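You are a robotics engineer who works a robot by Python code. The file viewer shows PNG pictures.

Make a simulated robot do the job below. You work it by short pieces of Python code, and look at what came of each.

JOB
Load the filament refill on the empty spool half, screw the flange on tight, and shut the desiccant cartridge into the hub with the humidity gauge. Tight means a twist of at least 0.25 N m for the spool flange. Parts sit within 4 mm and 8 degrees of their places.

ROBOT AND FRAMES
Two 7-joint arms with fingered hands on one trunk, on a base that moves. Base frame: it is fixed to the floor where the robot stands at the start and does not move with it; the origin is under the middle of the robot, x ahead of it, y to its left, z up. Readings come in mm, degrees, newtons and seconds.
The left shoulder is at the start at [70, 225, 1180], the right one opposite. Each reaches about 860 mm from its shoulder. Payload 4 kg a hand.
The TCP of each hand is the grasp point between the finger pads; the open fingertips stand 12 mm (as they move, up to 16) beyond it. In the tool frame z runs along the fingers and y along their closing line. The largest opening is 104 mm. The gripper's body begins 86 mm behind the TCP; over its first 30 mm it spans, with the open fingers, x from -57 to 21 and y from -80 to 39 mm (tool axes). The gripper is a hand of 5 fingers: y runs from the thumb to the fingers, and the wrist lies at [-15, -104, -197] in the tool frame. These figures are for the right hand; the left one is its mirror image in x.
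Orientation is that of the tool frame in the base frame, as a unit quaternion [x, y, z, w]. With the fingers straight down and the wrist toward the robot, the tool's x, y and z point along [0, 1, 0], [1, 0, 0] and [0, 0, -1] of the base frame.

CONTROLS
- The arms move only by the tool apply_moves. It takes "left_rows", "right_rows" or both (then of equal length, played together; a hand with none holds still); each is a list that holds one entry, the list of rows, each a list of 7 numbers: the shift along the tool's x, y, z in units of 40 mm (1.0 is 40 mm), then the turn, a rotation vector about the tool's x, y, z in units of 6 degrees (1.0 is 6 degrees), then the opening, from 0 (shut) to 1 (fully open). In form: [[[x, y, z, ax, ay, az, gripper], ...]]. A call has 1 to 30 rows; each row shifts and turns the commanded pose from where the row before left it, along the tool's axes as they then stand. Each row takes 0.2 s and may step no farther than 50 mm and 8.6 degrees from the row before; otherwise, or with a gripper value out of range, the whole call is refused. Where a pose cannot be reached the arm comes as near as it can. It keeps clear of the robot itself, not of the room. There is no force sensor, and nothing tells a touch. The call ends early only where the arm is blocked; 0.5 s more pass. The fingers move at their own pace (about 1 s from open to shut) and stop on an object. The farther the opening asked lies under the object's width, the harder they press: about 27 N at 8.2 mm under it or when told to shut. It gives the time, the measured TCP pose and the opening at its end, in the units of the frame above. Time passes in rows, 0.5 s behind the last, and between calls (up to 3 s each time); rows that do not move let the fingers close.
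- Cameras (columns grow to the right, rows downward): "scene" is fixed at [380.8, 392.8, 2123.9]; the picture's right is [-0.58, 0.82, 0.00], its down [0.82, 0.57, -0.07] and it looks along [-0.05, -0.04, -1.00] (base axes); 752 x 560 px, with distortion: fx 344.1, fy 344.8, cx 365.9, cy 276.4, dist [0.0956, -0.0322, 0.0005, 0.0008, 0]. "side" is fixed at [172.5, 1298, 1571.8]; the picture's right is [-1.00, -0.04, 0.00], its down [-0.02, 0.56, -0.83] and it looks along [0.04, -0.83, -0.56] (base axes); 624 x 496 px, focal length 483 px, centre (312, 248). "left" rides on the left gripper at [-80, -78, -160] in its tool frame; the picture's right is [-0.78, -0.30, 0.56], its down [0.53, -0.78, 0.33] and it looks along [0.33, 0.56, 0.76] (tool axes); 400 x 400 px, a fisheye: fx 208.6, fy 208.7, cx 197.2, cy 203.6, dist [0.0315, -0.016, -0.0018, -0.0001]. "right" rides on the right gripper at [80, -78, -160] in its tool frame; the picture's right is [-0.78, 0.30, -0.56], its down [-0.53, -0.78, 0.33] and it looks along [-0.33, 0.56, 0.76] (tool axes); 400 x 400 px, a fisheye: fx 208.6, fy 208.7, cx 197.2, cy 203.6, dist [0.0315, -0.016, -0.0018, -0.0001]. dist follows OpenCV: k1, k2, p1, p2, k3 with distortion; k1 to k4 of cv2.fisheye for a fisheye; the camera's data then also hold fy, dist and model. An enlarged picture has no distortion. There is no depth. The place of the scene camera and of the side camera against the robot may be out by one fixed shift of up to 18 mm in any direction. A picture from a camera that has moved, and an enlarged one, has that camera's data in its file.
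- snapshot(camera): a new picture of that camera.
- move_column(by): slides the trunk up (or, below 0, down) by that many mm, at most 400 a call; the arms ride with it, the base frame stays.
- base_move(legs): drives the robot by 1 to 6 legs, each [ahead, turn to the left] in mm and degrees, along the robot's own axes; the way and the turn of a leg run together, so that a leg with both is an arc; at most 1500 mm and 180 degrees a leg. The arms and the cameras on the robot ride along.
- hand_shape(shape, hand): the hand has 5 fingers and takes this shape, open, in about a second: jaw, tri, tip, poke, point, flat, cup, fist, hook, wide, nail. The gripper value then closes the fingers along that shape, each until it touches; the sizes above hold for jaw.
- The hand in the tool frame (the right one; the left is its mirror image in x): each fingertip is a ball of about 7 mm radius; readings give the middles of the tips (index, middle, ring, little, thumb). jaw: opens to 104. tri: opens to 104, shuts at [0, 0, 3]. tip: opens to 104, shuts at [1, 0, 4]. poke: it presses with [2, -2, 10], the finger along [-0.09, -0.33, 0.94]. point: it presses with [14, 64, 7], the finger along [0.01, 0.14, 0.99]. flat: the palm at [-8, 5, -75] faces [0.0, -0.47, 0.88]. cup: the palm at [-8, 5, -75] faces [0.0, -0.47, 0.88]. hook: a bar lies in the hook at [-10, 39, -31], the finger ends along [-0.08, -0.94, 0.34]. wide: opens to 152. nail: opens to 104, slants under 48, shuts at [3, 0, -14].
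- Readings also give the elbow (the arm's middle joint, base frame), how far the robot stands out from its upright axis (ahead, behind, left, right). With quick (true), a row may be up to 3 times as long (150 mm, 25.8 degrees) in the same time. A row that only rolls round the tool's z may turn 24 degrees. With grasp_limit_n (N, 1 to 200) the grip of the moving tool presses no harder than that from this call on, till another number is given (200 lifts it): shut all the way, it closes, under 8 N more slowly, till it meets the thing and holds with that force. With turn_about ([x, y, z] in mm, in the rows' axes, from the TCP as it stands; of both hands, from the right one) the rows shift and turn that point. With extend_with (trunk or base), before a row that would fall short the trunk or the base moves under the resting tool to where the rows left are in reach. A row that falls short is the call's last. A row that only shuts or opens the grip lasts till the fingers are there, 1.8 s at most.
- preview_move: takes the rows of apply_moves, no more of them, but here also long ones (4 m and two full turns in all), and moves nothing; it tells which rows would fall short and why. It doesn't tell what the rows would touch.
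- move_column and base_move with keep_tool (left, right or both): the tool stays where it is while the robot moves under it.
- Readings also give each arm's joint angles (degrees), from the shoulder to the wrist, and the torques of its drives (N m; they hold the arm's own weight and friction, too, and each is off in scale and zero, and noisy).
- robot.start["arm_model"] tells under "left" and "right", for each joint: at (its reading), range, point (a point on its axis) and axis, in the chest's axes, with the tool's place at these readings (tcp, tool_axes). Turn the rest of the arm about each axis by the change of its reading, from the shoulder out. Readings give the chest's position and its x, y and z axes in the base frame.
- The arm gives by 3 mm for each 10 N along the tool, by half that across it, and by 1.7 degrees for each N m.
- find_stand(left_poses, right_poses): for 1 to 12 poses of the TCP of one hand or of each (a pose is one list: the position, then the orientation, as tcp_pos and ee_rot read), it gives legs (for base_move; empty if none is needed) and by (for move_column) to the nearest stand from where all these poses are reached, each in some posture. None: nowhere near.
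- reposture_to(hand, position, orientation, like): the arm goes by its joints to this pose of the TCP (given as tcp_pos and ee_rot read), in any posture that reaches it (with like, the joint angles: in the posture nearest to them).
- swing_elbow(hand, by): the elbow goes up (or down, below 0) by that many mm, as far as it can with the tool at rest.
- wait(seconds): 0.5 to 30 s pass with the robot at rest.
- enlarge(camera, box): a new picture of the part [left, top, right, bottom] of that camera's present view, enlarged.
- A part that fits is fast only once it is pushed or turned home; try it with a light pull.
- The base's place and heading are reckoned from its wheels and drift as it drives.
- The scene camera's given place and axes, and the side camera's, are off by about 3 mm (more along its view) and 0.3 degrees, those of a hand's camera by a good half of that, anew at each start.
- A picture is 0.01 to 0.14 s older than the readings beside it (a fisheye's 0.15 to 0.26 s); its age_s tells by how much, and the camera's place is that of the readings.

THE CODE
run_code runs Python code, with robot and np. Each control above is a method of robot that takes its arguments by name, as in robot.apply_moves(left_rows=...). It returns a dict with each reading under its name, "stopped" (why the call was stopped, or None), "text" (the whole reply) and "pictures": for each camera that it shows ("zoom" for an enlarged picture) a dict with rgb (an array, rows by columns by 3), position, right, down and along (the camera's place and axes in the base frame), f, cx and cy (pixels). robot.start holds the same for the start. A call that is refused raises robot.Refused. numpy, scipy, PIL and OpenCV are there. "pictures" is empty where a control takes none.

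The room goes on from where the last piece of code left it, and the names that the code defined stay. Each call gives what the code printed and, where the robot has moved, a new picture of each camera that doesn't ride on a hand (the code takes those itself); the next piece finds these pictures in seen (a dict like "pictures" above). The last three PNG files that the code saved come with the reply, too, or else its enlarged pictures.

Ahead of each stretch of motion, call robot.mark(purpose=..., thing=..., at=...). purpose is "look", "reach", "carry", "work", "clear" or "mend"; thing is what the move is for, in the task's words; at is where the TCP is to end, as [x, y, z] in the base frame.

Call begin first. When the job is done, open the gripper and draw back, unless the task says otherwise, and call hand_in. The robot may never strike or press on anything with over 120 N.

Request:
begin()

```text
The code runs in /workdir/runs/start0.
time_s: 0.0
left_tcp_pos: [329.9, 456.3, 1127.0]
left_ee_rot: [0.707, 0.707, 0.0, 0.001]
left_width: 103.5
left_shape: jaw
left_fingertips: [[-5.3, 58.1, 4.0], [10.8, 58.4, 4.2], [28.3, 59.5, 0.1], [43.2, 56.8, -18.5], [-0.5, -58.5, 2.0]]
left_joint angles: [-7.7, 66.8, 61.3, 126.3, 84.7, -110.8, 16.6]
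left_joint torques: [4.2, 13.18, 4.62, -1.31, -0.09, 0.81, -0.03]
left_elbow: [61.4, 533.7, 1068.4]
right_tcp_pos: [595.4, 5.2, 1164.2]
right_ee_rot: [0.707, 0.707, 0.0, 0.0]
right_width: 103.8
right_shape: jaw
right_fingertips: [[6.1, 56.8, 3.4], [-10.9, 58.0, 4.4], [-27.9, 58.4, 0.0], [-43.0, 57.6, -19.3], [0.3, -58.8, 2.0]]
right_joint angles: [102.0, 13.4, -73.9, 82.9, -115.5, 96.1, -115.3]
right_joint torques: [17.94, -0.09, 7.3, -1.31, -0.57, -0.29, 0.04]
right_elbow: [385.4, -283.0, 1252.1]
trunk travel left (down, up): [-675.0, 265.0]
robot x, y, heading: [2.5, -3.4, 0.2]
stands out: [672.0, 270.0, 602.0, 354.0]
chest position: [-0.3, 0.9, 1179.1]
chest axes: [[1.0, 0.0, -0.0002], [0.0, 1.0, -0.0002], [0.0002, 0.0002, 1.0]]
at 0 s; pictures: scene, side
```

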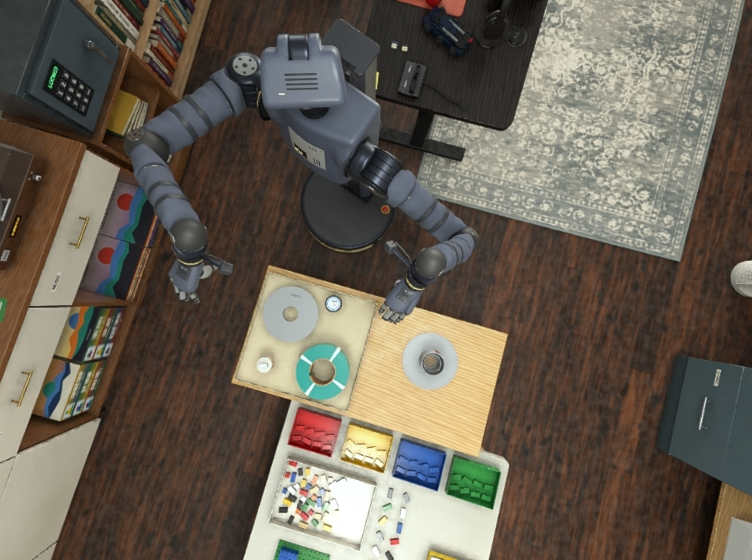

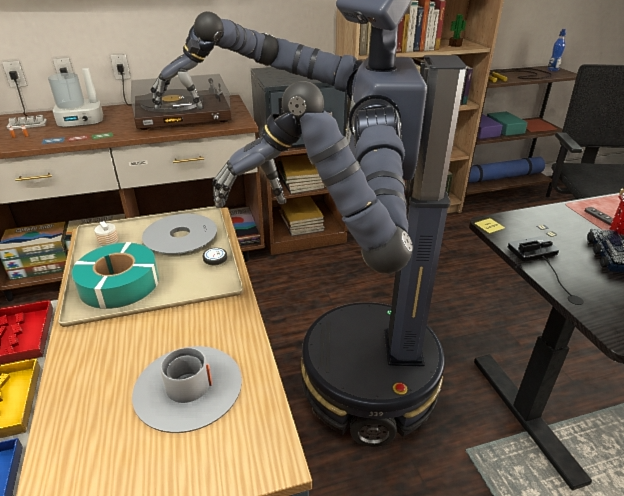

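```python
from PIL import Image
import cv2
print(robot.start.keys())
print(robot.start['arm_model'])
def zoom(cam, box, name):
    r = robot.enlarge(camera=cam, box=box)
    p = r['pictures']['zoom']
    Image.fromarray(p['rgb']).save(name)
    print(name, p['rgb'].shape, {k:v for k,v in p.items() if k!='rgb'})
    return p
z1 = zoom('scene',[235,270,375,410],'z1.png')
z2 = zoom('side',[55,195,245,335],'z2.png')
z3 = zoom('side',[125,325,245,445],'z3.png')
```

```text
dict_keys(['stopped', 'text', 'time_s', 'left_tcp_pos', 'left_ee_rot', 'left_width', 'left_shape', 'left_fingertips', 'left_joint angles', 'left_joint torques', 'left_elbow', 'right_tcp_pos', 'right_ee_rot', 'right_width', 'right_shape', 'right_fingertips', 'right_joint angles', 'right_joint torques', 'right_elbow', 'trunk travel left (down, up)', 'robot x, y, heading', 'stands out', 'chest position', 'chest axes', 'pictures', 'arm_model'])
{'left': {'at': [-7.74, 66.81, 61.31, 126.33, 84.72, -110.79, 16.55], 'range': [[-66.0, 170.0], [-23.0, 147.0], [-147.0, 147.0], [2.0, 144.0], [-164.0, 164.0], [-115.0, 115.0], [-172.0, 172.0]], 'point': [[69.8, 154.8, 0.1], [69.8, 224.8, 0.1], [64.6, 315.8, -38.5], [64.0, 535.0, -113.9], [119.9, 527.5, -29.8], [225.7, 471.4, 143.6], [258.8, 471.4, 99.7]], 'axis': [[0.0, -1.0, -0.0002], [0.9909, 0.0, -0.1345], [0.0529, -0.9193, 0.39], [0.81, -0.1889, -0.5552], [-0.5019, 0.2664, -0.8229], [-0.2276, -0.9585, -0.1715], [-0.602, 0.0, 0.7985]], 'slides': [False, False, False, False, False, False, False], 'tcp': [330.2, 456.4, -53.6], 'tool_axes': [[0.0001, 1.0, 0.0001], [1.0, -0.0001, 0.0002], [0.0002, 0.0001, -1.0]]}, 'right': {'at': [101.99, 13.37, -73.87, 82.92, -115.47, 96.08, -115.31], 'range': [[-66.0, 170.0], [-23.0, 147.0], [-147.0, 147.0], [2.0, 144.0], [-164.0, 164.0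], [-115.0, 115.0], [-172.0, 172.0]], 'point': [[69.8, -155.2, 0.0], [69.8, -225.2, 0.0], [164.0, -248.1, 20.0], [387.0, -282.9, 73.1], [432.9, -200.6, 110.1], [491.0, -11.1, 181.9], [524.1, -11.1, 138.0]], 'axis': [[0.0, -1.0, -0.0002], [0.2079, 0.0002, -0.9782], [0.9516, -0.2313, 0.2022], [-0.2625, -0.2705, 0.9262], [0.2757, 0.8989, 0.3406], [-0.7219, 0.4276, -0.5441], [0.6019, 0.0001, -0.7986]], 'slides': [False, False, False, False, False, False, False], 'tcp': [595.5, 3.9, -15.3], 'tool_axes': [[0.0, 1.0, 0.0002], [1.0, 0.0, 0.0001], [0.0001, 0.0002, -1.0]]}}
z1.png (561, 752, 3) {'position': array([ 380.8,  392.8, 2123.9]), 'right': array([-0.5754,  0.8179,  0.    ]), 'down': array([ 0.8161,  0.5742, -0.0658]), 'along': array([-0.0538, -0.0379, -0.9978]), 'f': 1399.7, 'cx': 620.5, 'cy': 25.7, 'age_s': 0.051}
z2.png (496, 624, 3) {'position': array([ 172.5, 1298. , 1571.8]), 'right': array([-0.9991, -0.0425,  0.    ]), 'down': array([-0.0238,  0.5581, -0.8294]), 'along': array([ 0.0353, -0.8287, -0.5586]), 'f': 1585.7, 'cx': 844.0, 'cy': 192.2, 'age_s': 0.047}
z3.png (496, 624, 3) {'position': array([ 172.5, 1298. , 1571.8]), 'right': array([-0.9991, -0.0425,  0.    ]), 'down': array([-0.0238,  0.5581, -0.8294]), 'along': array([ 0.0353, -0.8287, -0.5586]), 'f': 1995.7, 'cx': 836.9, 'cy': -318.3, 'age_s': 0.047}
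at 0 s; pictures: z1.png, z2.png, z3.png
```

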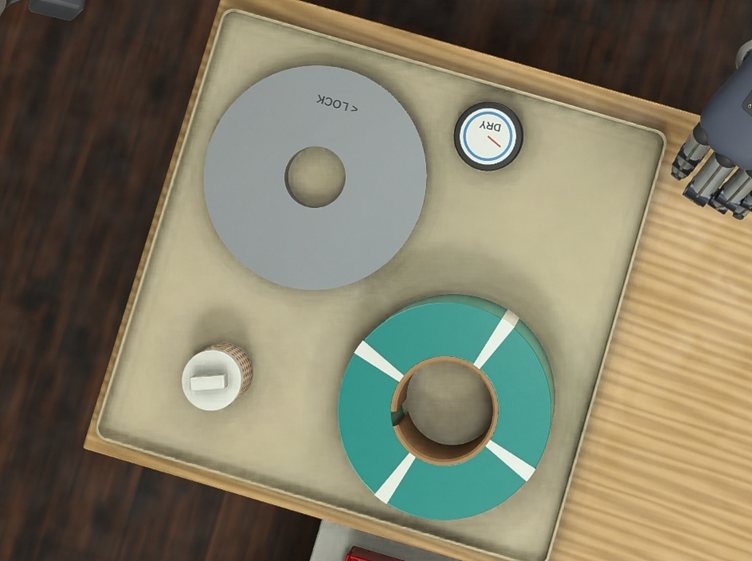

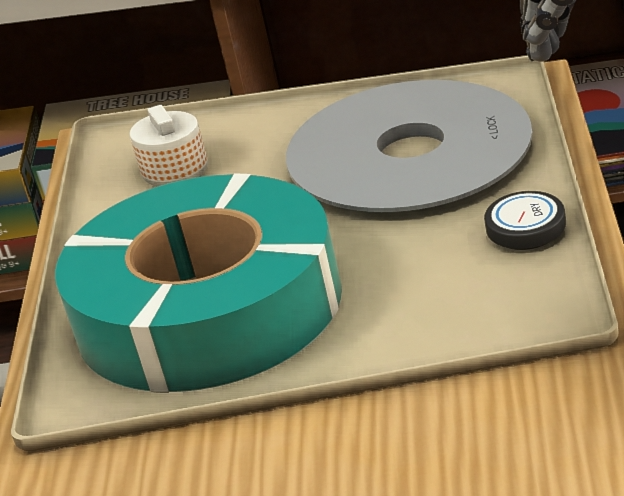

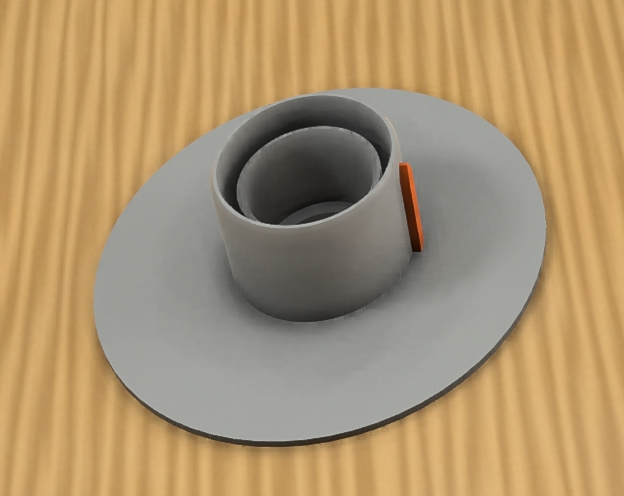

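```python
z4 = zoom('scene',[385,318,475,406],'z4.png')
z5 = zoom('scene',[285,335,360,408],'z5.png')
z6 = zoom('side',[150,335,230,415],'z6.png')
```

```text
z4.png (561, 752, 3) {'position': array([ 380.8,  392.8, 2123.9]), 'right': array([-0.5754,  0.8179,  0.    ]), 'down': array([ 0.8161,  0.5742, -0.0658]), 'along': array([-0.0538, -0.0379, -0.9978]), 'f': 2228.5, 'cx': -34.4, 'cy': -265.9, 'age_s': 0.051}
z5.png (561, 752, 3) {'position': array([ 380.8,  392.8, 2123.9]), 'right': array([-0.5754,  0.8179,  0.    ]), 'down': array([ 0.8161,  0.5742, -0.0658]), 'along': array([-0.0538, -0.0379, -0.9978]), 'f': 2696.4, 'cx': 713.7, 'cy': -454.7, 'age_s': 0.051}
z6.png (496, 624, 3) {'position': array([ 172.5, 1298. , 1571.8]), 'right': array([-0.9991, -0.0425,  0.    ]), 'down': array([-0.0238,  0.5581, -0.8294]), 'along': array([ 0.0353, -0.8287, -0.5586]), 'f': 2993.6, 'cx': 1068.4, 'cy': -539.4, 'age_s': 0.047}
at 0 s; pictures: z4.png, z5.png, z6.png
```

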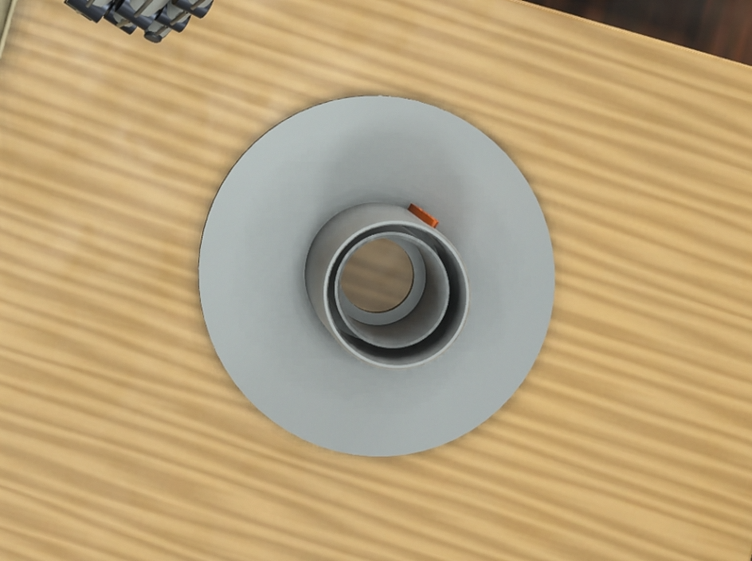

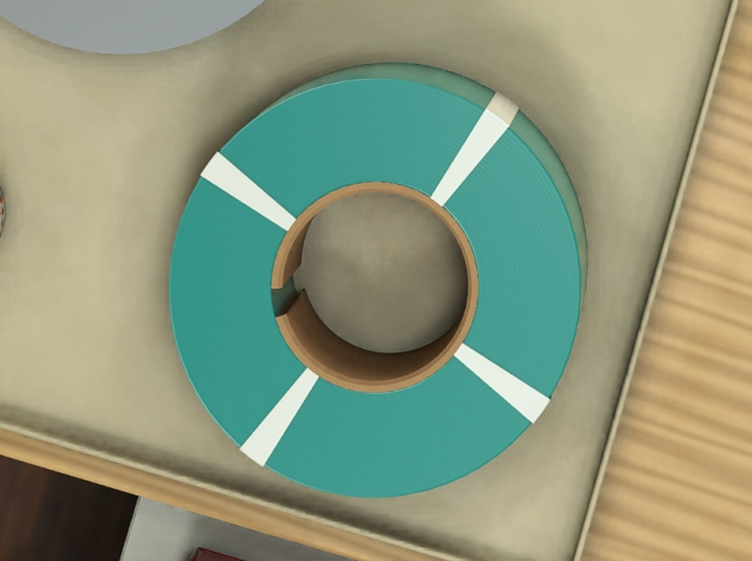

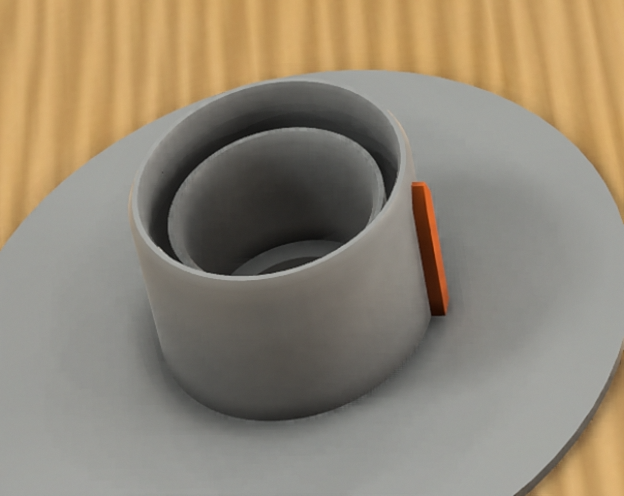

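```python
z7 = zoom('side',[135,200,239,282],'z7.png')
z8 = zoom('side',[65,210,169,312],'z8.png')
z9 = zoom('scene',[250,275,355,353],'z9.png')
```

```text
z7.png (496, 624, 3) {'position': array([ 172.5, 1298. , 1571.8]), 'right': array([-0.9991, -0.0425,  0.    ]), 'down': array([-0.0238,  0.5581, -0.8294]), 'along': array([ 0.0353, -0.8287, -0.5586]), 'f': 2897.0, 'cx': 1062.0, 'cy': 290.0, 'age_s': 0.047}
z8.png (496, 624, 3) {'position': array([ 172.5, 1298. , 1571.8]), 'right': array([-0.9991, -0.0425,  0.    ]), 'down': array([-0.0238,  0.5581, -0.8294]), 'along': array([ 0.0353, -0.8287, -0.5586]), 'f': 2347.9, 'cx': 1260.2, 'cy': 184.8, 'age_s': 0.047}
z9.png (561, 752, 3) {'position': array([ 380.8,  392.8, 2123.9]), 'right': array([-0.5754,  0.8179,  0.    ]), 'down': array([ 0.8161,  0.5742, -0.0658]), 'along': array([-0.0538, -0.0379, -0.9978]), 'f': 2489.5, 'cx': 830.4, 'cy': 10.2, 'age_s': 0.051}
at 0 s; pictures: z7.png, z8.png, z9.png
```

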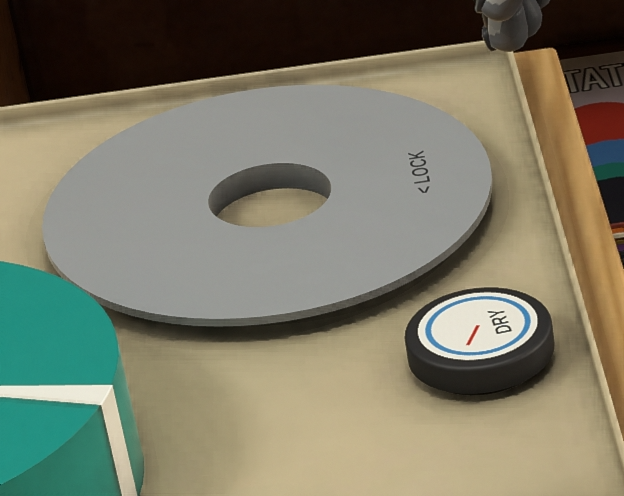

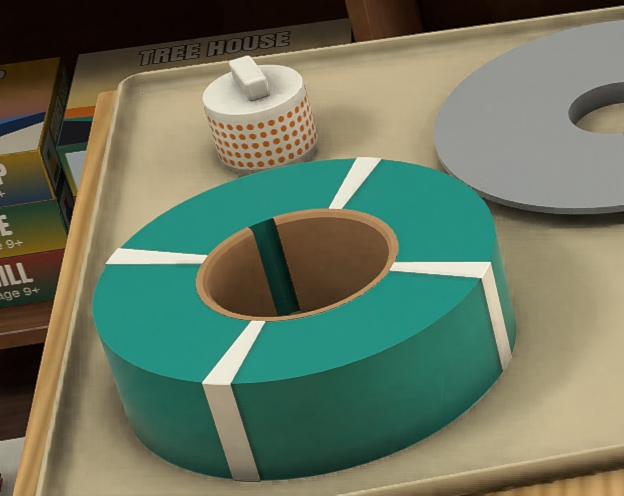

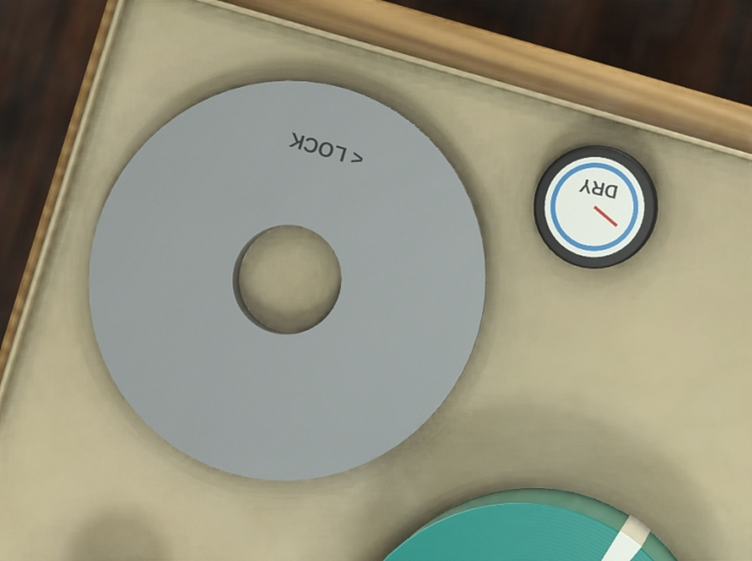

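```python
def snap(cam, name=None):
    r = robot.snapshot(camera=cam)
    p = r['pictures'][cam]
    if name: Image.fromarray(p['rgb']).save(name)
    return p
L0 = snap('left'); R0 = snap('right')
for p,n in ((L0,'L0.png'),(R0,'R0.png')):
    Image.fromarray(p['rgb']).resize((800,800),Image.LANCZOS).save(n)
    print({k:v for k,v in p.items() if k!='rgb'})
print({k:{a:b for a,b in v.items() if a!='rgb'} for k,v in robot.start['pictures'].items()})
```

```text
{'position': array([ 252.3,  377. , 1286.6]), 'right': array([-0.297 , -0.7757, -0.5569]), 'down': array([-0.7765,  0.5356, -0.3318]), 'along': array([ 0.5556,  0.3338, -0.7614]), 'f': 208.6, 'cx': 197.2, 'cy': 203.6, 'fy': 208.7, 'dist': array([ 0.0315, -0.016 , -0.0018, -0.0001]), 'model': 'fisheye', 'age_s': 0.167}
{'position': array([ 517.8,   83.4, 1323.6]), 'right': array([ 0.2965, -0.7761,  0.5566]), 'down': array([-0.777 , -0.5348, -0.332 ]), 'along': array([ 0.5553, -0.334 , -0.7616]), 'f': 208.6, 'cx': 197.2, 'cy': 203.6, 'fy': 208.7, 'dist': array([ 0.0315, -0.016 , -0.0018, -0.0001]), 'model': 'fisheye', 'age_s': 0.243}
{'scene': {'position': array([ 380.8,  392.8, 2123.9]), 'right': array([-0.5754,  0.8179,  0.    ]), 'down': array([ 0.8161,  0.5742, -0.0658]), 'along': array([-0.0538, -0.0379, -0.9978]), 'f': 344.1, 'cx': 365.9, 'cy': 276.4, 'fy': 344.8, 'dist': array([ 0.0956, -0.0322,  0.0005,  0.0008,  0.    ]), 'model': 'radial', 'age_s': 0.051}, 'right': {'position': array([ 517.8,   83.4, 1323.6]), 'right': array([ 0.2965, -0.7761,  0.5566]), 'down': array([-0.777 , -0.5348, -0.332 ]), 'along': array([ 0.5553, -0.334 , -0.7616]), 'f': 208.6, 'cx': 197.2, 'cy': 203.6, 'fy': 208.7, 'dist': array([ 0.0315, -0.016 , -0.0018, -0.0001]), 'model': 'fisheye', 'age_s': 0.243}, 'left': {'position': array([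 252.3,  377. , 1286.6]), 'right': array([-0.297 , -0.7757, -0.5569]), 'down': array([-0.7765,  0.5356, -0.3318]), 'along': array([ 0.5556,  0.3338, -0.7614]), 'f': 208.6, 'cx': 197.2, 'cy': 203.6, 'fy': 208.7, 'dist': array([ 0.0315, -0.016 , -0.0018, -0.0001]), 'model': 'fisheye', 'age_s': 0.167}, 'side': {'position': array([ 172.5, 1298. , 1571.8]), 'right': array([-0.9991, -0.0425,  0.    ]), 'down': array([-0.0238,  0.5581, -0.8294]), 'along': array([ 0.0353, -0.8287, -0.5586]), 'f': 482.8, 'cx': 312.0, 'cy': 248.0, 'age_s': 0.047}}
at 0 s; pictures: L0.png, R0.png
```

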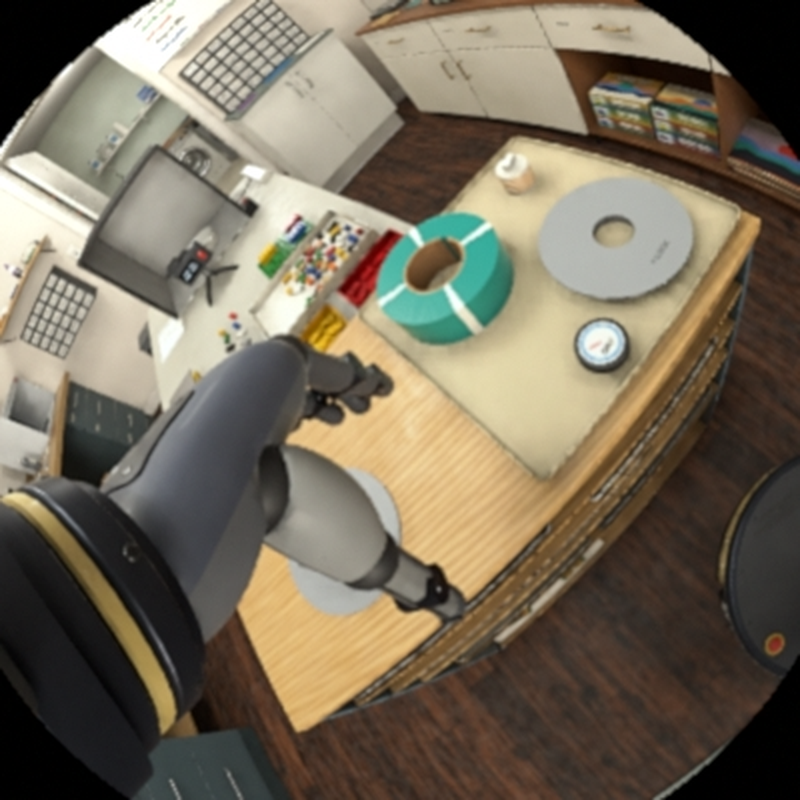

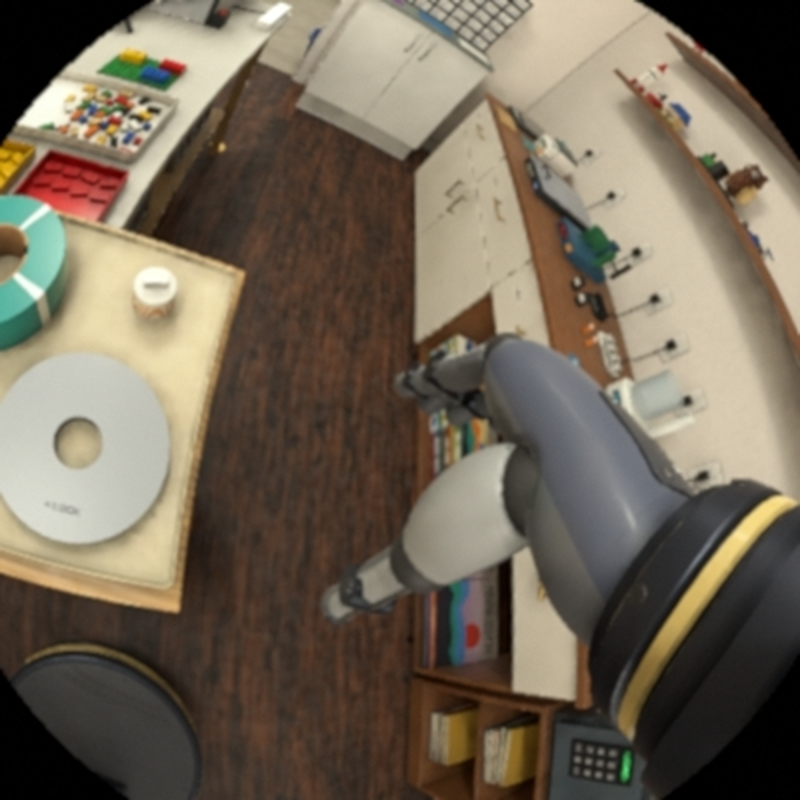

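```python
from scipy.spatial.transform import Rotation as Rot
from scipy.optimize import least_squares
from scipy import ndimage as ndi
np.set_printoptions(precision=2, suppress=True, linewidth=160)
def camR(p): return np.array([p['right'],p['down'],p['along']])
def proj(p, P):
    P=np.atleast_2d(np.asarray(P,float))
    c=(P-p['position'])@camR(p).T
    m=p.get('model'); fx=p['f']; fy=p.get('fy',fx)
    if m=='fisheye':
        r=np.hypot(c[:,0],c[:,1]); th=np.arctan2(r,c[:,2]); k=p['dist']
        td=th*(1+k[0]*th**2+k[1]*th**4+k[2]*th**6+k[3]*th**8)
        x=c[:,0]/np.maximum(r,1e-9)*td; y=c[:,1]/np.maximum(r,1e-9)*td
    else:
        x=c[:,0]/c[:,2]; y=c[:,1]/c[:,2]
        if m=='radial':
            k1,k2,p1,p2,k3=p['dist']; r2=x*x+y*y; d=1+k1*r2+k2*r2**2+k3*r2**3
            x,y=x*d+2*p1*x*y+p2*(r2+2*x*x), y*d+p1*(r2+2*y*y)+2*p2*x*y
    return np.c_[x*fx+p['cx'],y*fy+p['cy']]
def ray(p,u,v):
    m=p.get('model'); fx=p['f']; fy=p.get('fy',fx)
    x=(u-p['cx'])/fx; y=(v-p['cy'])/fy
    if m=='fisheye':
        td=np.hypot(x,y); th=td; k=p['dist']
        for _ in range(20): th=td/(1+k[0]*th**2+k[1]*th**4+k[2]*th**6+k[3]*th**8)
        d=np.array([x/td*np.sin(th),y/td*np.sin(th),np.cos(th)])
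    elif m=='radial':
        K=np.array([[fx,0,p['cx']],[0,fy,p['cy']],[0,0,1]])
        q=cv2.undistortPoints(np.array([[[u,v]]],float),K,np.array(p['dist']))[0,0]
        d=np.array([q[0],q[1],1])
    else: d=np.array([x,y,1])
    d=d@camR(p); return d/np.linalg.norm(d)
def onz(p,u,v,z):
    d=ray(p,u,v); return p['position']+d*(z-p['position'][2])/d[2]
def tri(*obs):
    A=np.zeros((3,3)); b=np.zeros(3)
    for p,u,v in obs:
        d=ray(p,u,v); M=np.eye(3)-np.outer(d,d); A+=M; b+=M@p['position']
    X=np.linalg.solve(A,b)
    res=[np.linalg.norm(np.cross(X-p['position'],ray(p,u,v))) for p,u,v in obs]
    return X,np.round(res,1)
print('hub top', tri((z4,396,294),(z6,271,180)))
print('hub inner top', tri((z4,392,290),(z6,277,207)))
print('spool base', tri((z4,377,276),(z3,320,264)))
print('key top', tri((z4,424,215),(z6,421,183)))
print('refill top', tri((z5,375,287),(z8,297,264)), tri((z5,375,287),(z8,297,264),(L0,434/2,264/2)))
print('flange top', tri((z9,287,279),(z7,270,195)), tri((z9,287,279),(z7,270,195),(L0,613/2,231/2),(R0,78/2,442/2)))
print('flange hands', tri((L0,613/2,231/2),(R0,78/2,442/2)))
print('gauge', tri((z9,596,207),(z7,478,324)))
print('cart knob', tri((z1,207,383),(z8,249,70)), tri((L0,511/2,158/2),(R0,156/2,285/2)))
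```

```text
hub top (array([428.35, 707.36, 916.58]), array([0.2, 0.2]))
hub inner top (array([428.28, 707.34, 905.27]), array([0.2, 0.2]))
spool base (array([429.64, 709.85, 852.91]), array([0.7, 0.7]))
key top (array([386.47, 698.58, 907.9 ]), array([1., 1.]))
refill top (array([669.09, 413.22, 916.86]), array([0.4, 0.4])) (array([669.74, 412.86, 919.53]), array([1. , 2.8, 3.6]))
flange top (array([579.27, 200.53, 873.64]), array([0.5, 0.5])) (array([582.33, 199.23, 873.55]), array([2.9, 3.1, 2.3, 3.8]))
flange hands (array([586.16, 198.43, 872.39]), array([0.1, 0.1]))
gauge (array([461.  , 306.44, 879.09]), array([0.3, 0.3]))
cart knob (array([766.72, 233.85, 913.73]), array([1.2, 1.2])) (array([768.2 , 226.9 , 916.74]), array([1.3, 1.3]))
at 0 s; pictures: none, as the robot has not moved
```

```python
zl1 = zoom('left',[180,95,270,185],'zl1.png')
zl2 = zoom('left',[255,75,360,195],'zl2.png')
zr1 = zoom('right',[0,120,110,285],'zr1.png')
```

```text
zl1.png (400, 400, 3) {'position': array([ 252.3,  377. , 1286.6]), 'right': array([-0.3 , -0.78, -0.56]), 'down': array([-0.78,  0.54, -0.33]), 'along': array([ 0.56,  0.33, -0.76]), 'f': 793.5, 'cx': 77.5, 'cy': 470.7, 'age_s': 0.167}
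zl2.png (400, 400, 3) {'position': array([ 252.3,  377. , 1286.6]), 'right': array([-0.3 , -0.78, -0.56]), 'down': array([-0.78,  0.54, -0.33]), 'along': array([ 0.56,  0.33, -0.76]), 'f': 450.1, 'cx': -128.1, 'cy': 417.7, 'age_s': 0.167}
zr1.png (400, 400, 3) {'position': array([ 517.8,   83.4, 1323.6]), 'right': array([ 0.3 , -0.78,  0.56]), 'down': array([-0.78, -0.53, -0.33]), 'along': array([ 0.56, -0.33, -0.76]), 'f': 324.7, 'cx': 511.2, 'cy': 202.9, 'age_s': 0.243}
at 0 s; pictures: zl1.png, zl2.png, zr1.png
```

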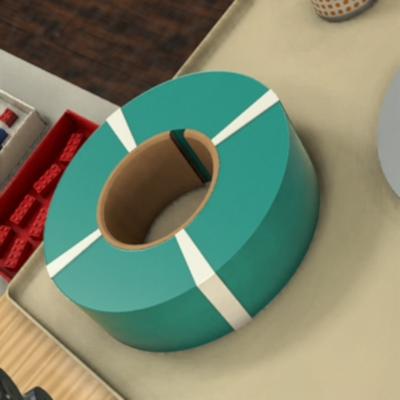

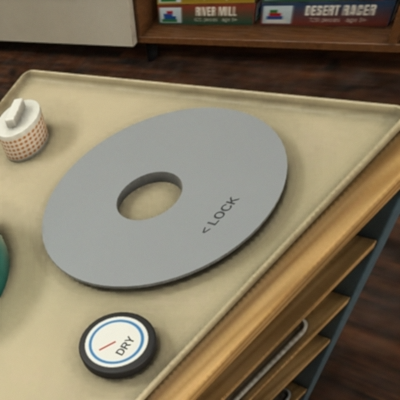

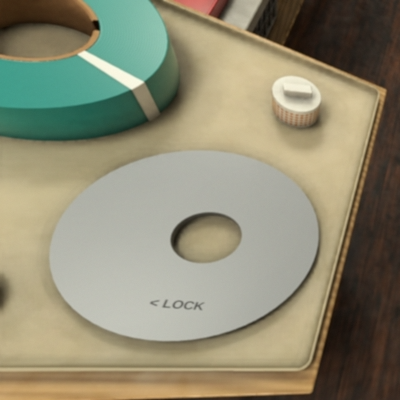

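```python
from PIL import ImageDraw
def circ(c,r,a0=0,a1=360,n=72):
    a=np.radians(np.linspace(a0,a1,n,endpoint=(a1-a0)%360!=0))
    return np.c_[c[0]+r*np.cos(a),c[1]+r*np.sin(a),np.full(len(a),c[2])]
def edgepts(p,c,r,a0=0,a1=360,n=72,w=5,thr=4,sig=0.8):
    img=ndi.gaussian_filter(p['rgb'].astype(float),(sig,sig,0))
    P=circ(c,r,a0,a1,n); uv=proj(p,P)
    d=P-np.array(c); T=np.c_[-d[:,1],d[:,0],d[:,2]*0]*0.01
    t=proj(p,P+T)-uv; t/=np.linalg.norm(t,axis=1)[:,None]; nn=np.c_[t[:,1],-t[:,0]]
    s=np.arange(-w,w+.01,0.25); out=[]
    H,W=img.shape[:2]
    for q,m in zip(uv,nn):
        pts=q+s[:,None]*m
        if pts.min()<2 or pts[:,0].max()>W-2 or pts[:,1].max()>H-2: continue
        prof=np.stack([ndi.map_coordinates(img[...,k],[pts[:,1]-.5,pts[:,0]-.5],order=1) for k in range(3)],1)
        g=np.linalg.norm(np.gradient(prof,0.25,axis=0),axis=1); g=ndi.gaussian_filter1d(g,1.5)
        i=np.argmax(g)
        if g[i]<thr or i==0 or i==len(s)-1: continue
        out.append(pts[i])
    return np.array(out)
def cres(p,pts,c,r,sh=np.zeros(3)):
    # distance (px) of pts from projected circle
    q=dict(p); q['position']=p['position']+sh
    uv=proj(q,circ(c,r,n=360)); 
    D=pts[:,None,:]-uv[None]; i=np.argmin((D**2).sum(2),1)
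    t=uv[(i+1)%360]-uv[i-1]; t/=np.linalg.norm(t,axis=1)[:,None]
    e=pts-uv[i]; return e[:,0]*t[:,1]-e[:,1]*t[:,0]
def mmpp(p,c): return (np.array(c)-p['position'])@p['along']/p['f']
def fitc(views,c,r,fixz=False,fixr=False,ws=(6,3,2),verbose=True):
    c=np.array(c,float)
    for w in ws:
        E=[(v[0],edgepts(v[0],c,r,*v[1:],w=w)) for v in views]
        def un(x): return np.array([x[0],x[1],c[2] if fixz else x[2]]), (r if fixr else x[3])
        f=lambda x: np.concatenate([cres(p,e,*un(x)) for p,e in E if len(e)])
        s=least_squares(f,np.r_[c,r],loss='soft_l1',f_scale=0.5,diff_step=None,x_scale=1.0)
        c,r=un(s.x)
    if verbose: print(c,round(r,2),[(len(e),round(float(np.median(np.abs(cres(p,e,c,r)))),2)) for p,e in E if len(e)])
    return c,r,E
def overlay(p,circs=(),pts=(),name='ov.png',scale=1.5,lines=()):
    im=Image.fromarray(p['rgb']); im=im.resize((int(im.width*scale),int(im.height*scale)),Image.LANCZOS); d=ImageDraw.Draw(im)
    for c,r in circs:
        for u,v in proj(p,circ(c,r,n=90))*scale: d.ellipse([u-1,v-1,u+1,v+1],fill='red')
    for P in pts:
        u,v=proj(p,P)[0]*scale; d.ellipse([u-3,v-3,u+3,v+3],outline='magenta')
    for A,B in lines:
        uv=proj(p,np.linspace(A,B,20))*scale; d.line([tuple(x) for x in uv],fill='yellow')
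    im.save(name)
print('fixed cams only')
fl=fitc([(z9,),(z7,)],[579.3,200.5,873.6],100)
flh=fitc([(z9,),(z7,)],[579.3,200.5,873.6],27)
rf=fitc([(z5,),(z8,)],[669,413.2,916.9],92)
rfi=fitc([(z5,),(z8,)],[669,413.2,916.9],42)
rfo=fitc([(z5,),(z8,)],[669,413.2,916.9],46.5)
sp=fitc([(z4,),(z3,)],[429,708,853],100)
hb=fitc([(z4,),(z6,)],[428.3,707.4,916.6],39.5)
hi=fitc([(z4,),(z6,)],[428.3,707.4,905.3],31)
ga=fitc([(z9,),(z7,)],[461,306.4,879],24)
overlay(z4,[sp[:2],hb[:2],hi[:2]],name='o1.png')
overlay(z8,[rf[:2],rfi[:2],rfo[:2]],name='o2.png')
overlay(z7,[fl[:2],flh[:2],ga[:2]],name='o3.png')
```

```text
fixed cams only
[579.73 200.96 873.94] 99.21 [(71, 0.3), (53, 0.92)]
[579.78 200.92 873.87] 27.23 [(72, 0.22), (52, 0.84)]
[669.18 413.39 916.82] 90.96 [(66, 0.35), (53, 0.58)]
[669.13 413.3  916.06] 40.96 [(62, 0.1), (40, 0.55)]
[669.25 413.32 917.79] 45.58 [(72, 0.21), (28, 0.72)]
[428.55 708.65 855.83] 99.78 [(72, 0.02), (19, 0.49)]
[428.22 707.28 918.42] 37.07 [(72, 0.27), (71, 0.21)]
[428.27 707.26 905.48] 30.83 [(72, 0.24), (49, 0.25)]
[461.43 305.79 877.74] 24.93 [(72, 0.5), (72, 0.51)]
at 0 s; pictures: o1.png, o2.png, o3.png
```

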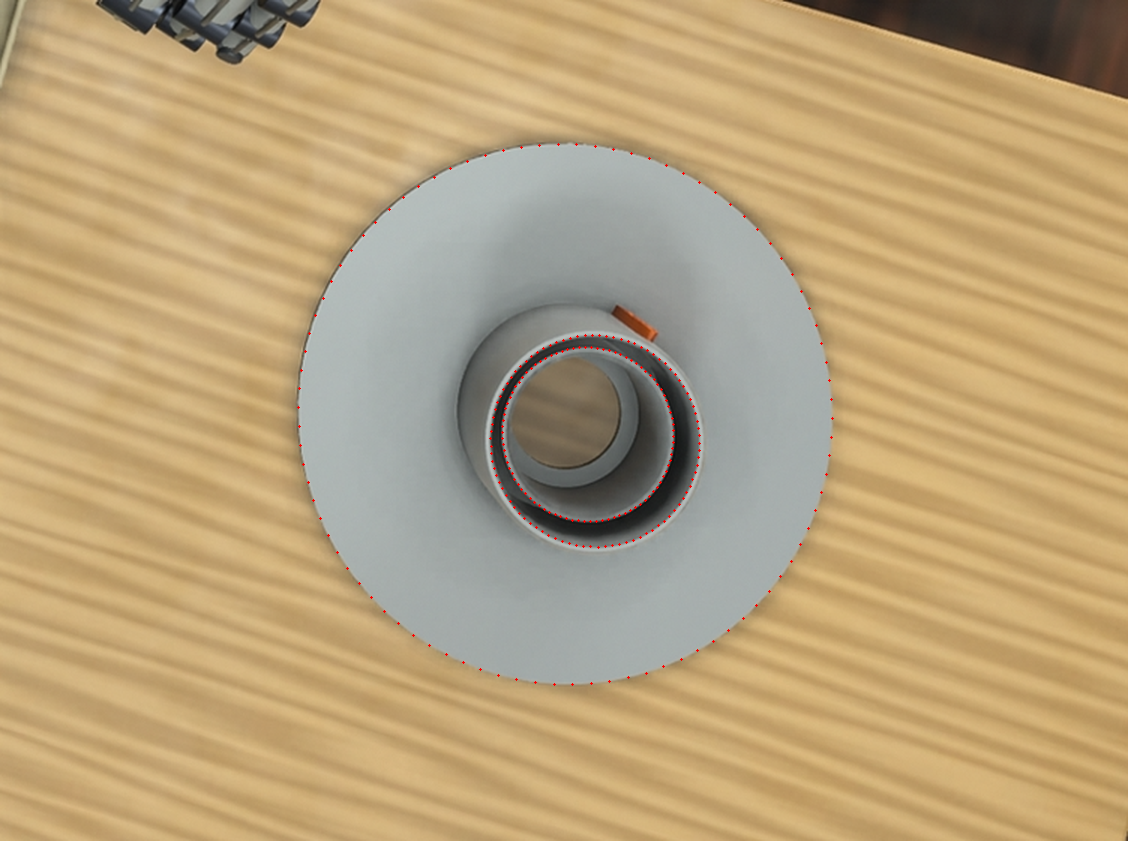

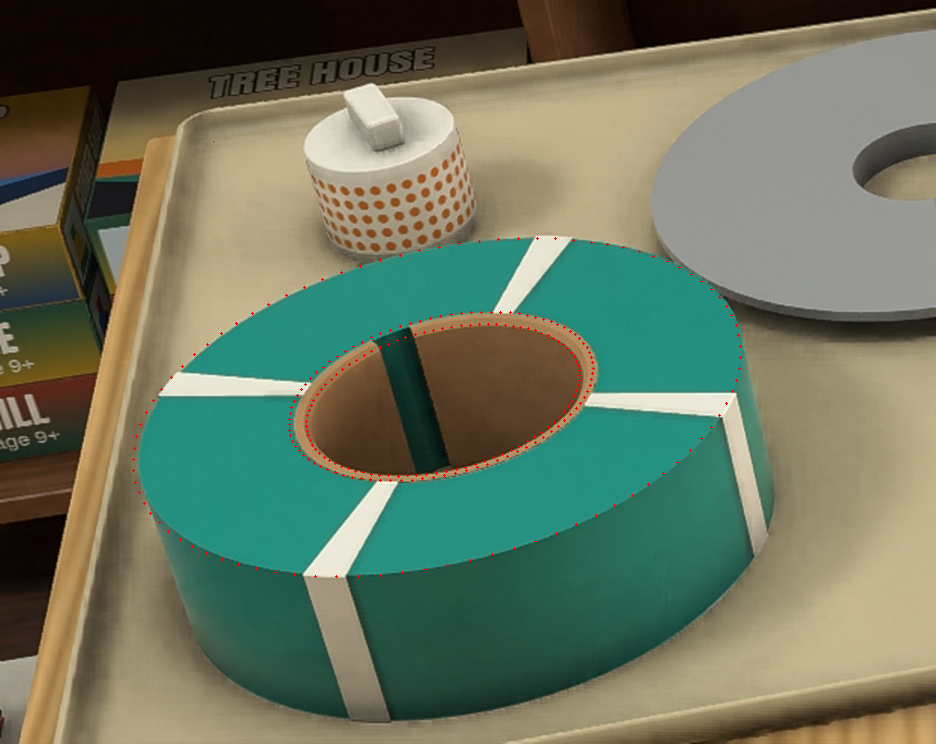

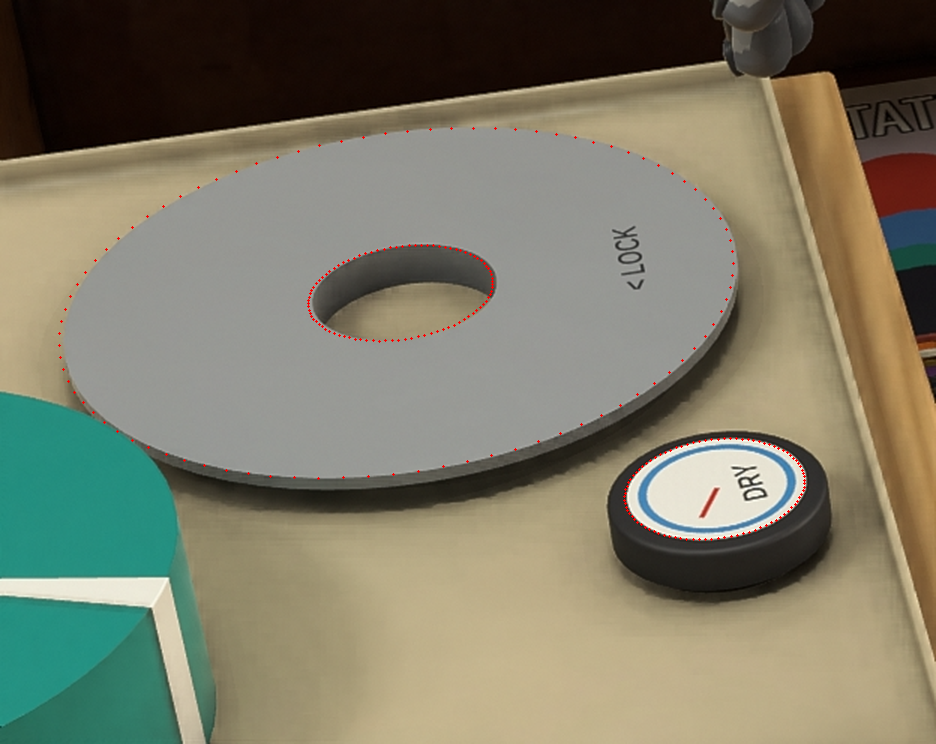

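```python
print('hand cams only')
fl2=fitc([(zl2,),(zr1,)],[586,198.4,872.4],99.5,ws=(4,2,1.5))
flh2=fitc([(zl2,),(zr1,)],[586,198.4,872.4],27.2,ws=(4,2,1.5))
rf2=fitc([(zl1,),(zr1,)],[675,411,915.5],91,ws=(5,3,1.5))
rf3=fitc([(zl1,)],[675,411,915.5],91,fixz=True,ws=(5,3,1.5))
rf4=fitc([(zl1,)],[675,411,915.5],41,fixz=True,ws=(2,1.5))
ga2=fitc([(zl2,)],[467,303,876.5],25,fixz=True,ws=(3,1.5))
z10 = zoom('scene',[245,345,285,385],'z10.png')
z11 = zoom('side',[82,212,132,257],'z11.png')
z12 = zoom('side',[190,238,240,276],'z12.png')
```

```text
hand cams only
[585.13 198.11 872.61] 100.8 [(72, 0.22), (72, 0.23)]
[585.19 197.98 872.53] 27.48 [(72, 0.01), (72, 0.01)]
[675.48 412.74 918.62] 91.62 [(62, 0.21), (24, 0.19)]
[679.09 413.12 915.5 ] 92.37 [(63, 0.25)]
[674.01 410.83 915.5 ] 41.18 [(21, 0.29)]
[466.71 305.18 876.5 ] 25.43 [(72, 0.07)]
z10.png (561, 752, 3) {'position': array([ 380.8,  392.8, 2123.9]), 'right': array([-0.58,  0.82,  0.  ]), 'down': array([ 0.82,  0.57, -0.07]), 'along': array([-0.05, -0.04, -1.  ]), 'f': 4894.9, 'cx': 1792.3, 'cy': -959.8, 'age_s': 0.051}
z11.png (496, 624, 3) {'position': array([ 172.5, 1298. , 1571.8]), 'right': array([-1.  , -0.04,  0.  ]), 'down': array([-0.02,  0.56, -0.83]), 'along': array([ 0.04, -0.83, -0.56]), 'f': 5321.9, 'cx': 2571.6, 'cy': 396.8, 'age_s': 0.047}
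z12.png (496, 624, 3) {'position': array([ 172.5, 1298. , 1571.8]), 'right': array([-1.  , -0.04,  0.  ]), 'down': array([-0.02,  0.56, -0.83]), 'along': array([ 0.04, -0.83, -0.56]), 'f': 6025.8, 'cx': 1522.6, 'cy': 135.7, 'age_s': 0.047}
at 0 s; pictures: z10.png, z11.png, z12.png
```

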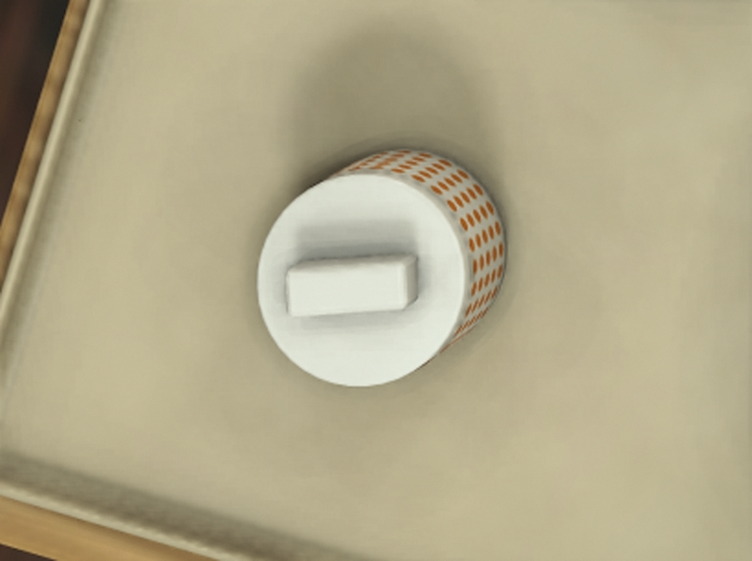

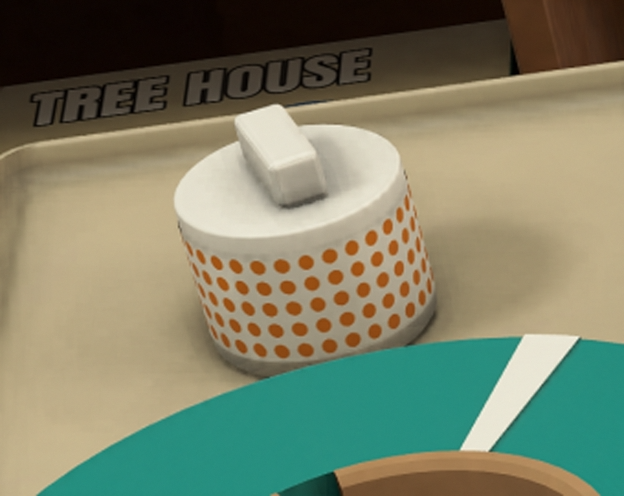

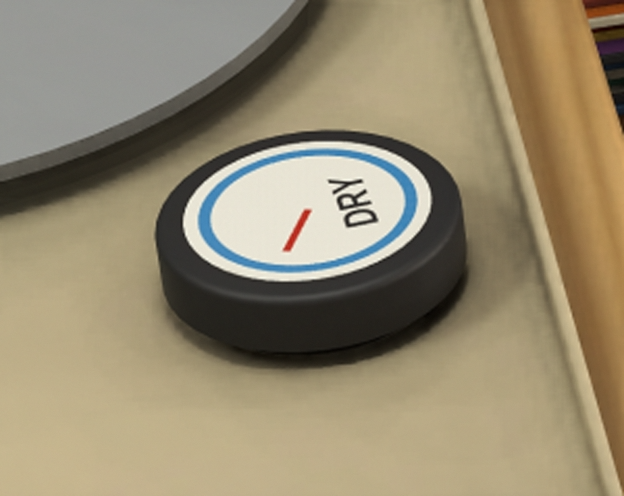

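```python
X,_=tri((z10,361,280),(z11,288,182)); print(X,_)
ct=fitc([(z10,),(z11,)],X,26.5,ws=(8,4,3))
for a,b in [((287,265),(236,116)),((289,316),(236,116)),((289,316),(237,115)),((287,265),(277,103)),((405,261),(317,158)),((407,307),(278,170))]:
    print('knob',tri((z10,*a),(z11,*b)))
# heights by vertical lines on the side camera
def zfit(p,c,r,u,v,zs=np.arange(835,925,0.25)):
    best=[]
    for z in zs:
        uv=proj(p,circ([c[0],c[1],z],r,n=720)); 
        # near half only
        P=circ([c[0],c[1],z],r,n=720); near=((P[:,:2]-c[:2])@(p['position'][:2]-c[:2]))>0
        best.append(np.min(np.hypot(*(uv[near]-[u,v]).T)))
    return zs[np.argmin(best)]
print('cart bottom',zfit(z11,ct[0],ct[1],262,377), zfit(z11,ct[0],ct[1],420,335))
print('refill bottom',zfit(z8,rf[0],rf[1],245,481))
print('gauge head r', [np.linalg.norm(onz(z9,*q,876)[:2]-ga[0][:2]) for q in [(534,207),(657,207),(596,145),(596,268)]])
print('gauge head bottom',zfit(z12,ga[0],31,310,351),'top edge',zfit(z12,ga[0],31,310,297))
print('flange rim bottom',zfit(z7,fl[0],fl[1],210,326), zfit(z7,fl[0],fl[1],210,318))
def zfar(p,c,r,u,v,zs=np.arange(835,925,0.25)):
    best=[]
    for z in zs:
        P=circ([c[0],c[1],z],r,n=720); uv=proj(p,P); near=((P[:,:2]-c[:2])@(p['position'][:2]-c[:2]))<0
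        best.append(np.min(np.hypot(*(uv[near]-[u,v]).T)))
    return zs[np.argmin(best)]
print('flange sleeve bottom',zfar(z7,flh[0],flh[1],280,188))
print('hub base',zfit(z6,hb[0],39,275,419),'spool rim',zfit(z3,sp[0],100,280,441),zfit(z3,sp[0],100,280,447))
print('hub ledge', zfar(z6,hb[0],29,310,241), zfar(z6,hb[0],22,310,257))
for n,q in dict(a=(275,288),b=(276,317),c=(283,288),d=(286,314)).items():
    P=onz(z5,*q,917)-rf[0]; print('notch',n,P,np.hypot(*P[:2]),np.degrees(np.arctan2(P[1],P[0])))
for q in [(412,204),(437,220),(435,228),(409,210),(415,208),(438,223)]:
    P=onz(z4,*q,908)-hb[0]; print('key',P,np.hypot(*P[:2]),np.degrees(np.arctan2(P[1],P[0])))
z13=zoom('scene',[415,343,447,375],'z13.png')
z14=zoom('scene',[305,355,340,387],'z14.png')
z15=zoom('side',[160,345,220,405],'z15.png')
```

```text
[767.25 233.91 901.  ] [0.7 0.7]
[766.76 234.3  901.52] 25.98 [(45, 1.32), (54, 0.46)]
knob (array([777.11, 220.05, 910.65]), array([4.8, 4.8]))
knob (array([779.82, 226.4 , 914.64]), array([0.9, 0.9]))
knob (array([779.62, 226.4 , 914.94]), array([1., 1.]))
knob (array([771.62, 219.05, 914.03]), array([0.3, 0.3]))
knob (array([753.95, 241.6 , 912.76]), array([0.4, 0.4]))
knob (array([761.5 , 248.31, 913.38]), array([1.3, 1.3]))
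cart bottom 861.75 861.25
refill bottom 860.25
gauge head r [np.float64(30.628045897996156), np.float64(30.849256168091806), np.float64(30.56023230442093), np.float64(30.73378455388989)]
gauge head bottom 864.75 top edge 877.75
flange rim bottom 870.25 874.5
flange sleeve bottom 860.75
hub base 859.75 spool rim 863.5 859.75
hub ledge 858.0 858.75
notch a [ 25.96 -35.82   0.18] 44.236246966299284 -54.060540030795295
notch b [ 35.91 -28.11   0.18] 45.606819484885605 -38.055680831514465
notch c [ 23.94 -32.93   0.18] 40.7119042171624 -53.99017845303268
notch d [ 32.32 -25.27   0.18] 41.029421887793845 -38.01912329000385
key [-43.79 -17.6  -10.42] 47.19146439229637 -158.09884655669282
key [-44.5   -1.77 -10.42] 44.53788368346181 -177.72722158925717
key [-40.36  -0.25 -10.42] 40.3654297116172 -179.65205562206168
key [-40.22 -17.12 -10.42] 43.70752909256629 -156.9399353805402
key [-42.96 -15.08 -10.42] 45.52515206208149 -160.66141826068798
key [-43.49  -0.42 -10.42] 43.495644176719374 -179.4411623182589
z13.png (561, 752, 3) {'position': array([ 380.8,  392.8, 2123.9]), 'right': array([-0.58,  0.82,  0.  ]), 'down': array([ 0.82,  0.57, -0.07]), 'along': array([-0.05, -0.04, -1.  ]), 'f': 5662.5, 'cx': -684.5, 'cy': -1063.1, 'age_s': 0.051}
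z14.png (561, 752, 3) {'position': array([ 380.8,  392.8, 2123.9]), 'right': array([-0.58,  0.82,  0.  ]), 'down': array([ 0.82,  0.57, -0.07]), 'along': array([-0.05, -0.04, -1.  ]), 'f': 5662.5, 'cx': 1084.6, 'cy': -1259.4, 'age_s': 0.051}
z15.png (496, 624, 3) {'position': array([ 172.5, 1298. , 1571.8]), 'right': array([-1.  , -0.04,  0.  ]), 'down': array([-0.02,  0.56, -0.83]), 'along': array([ 0.04, -0.83, -0.56]), 'f': 3991.4, 'cx': 1320.5, 'cy': -801.9, 'age_s': 0.047}
at 0 s; pictures: z13.png, z14.png, z15.png
```

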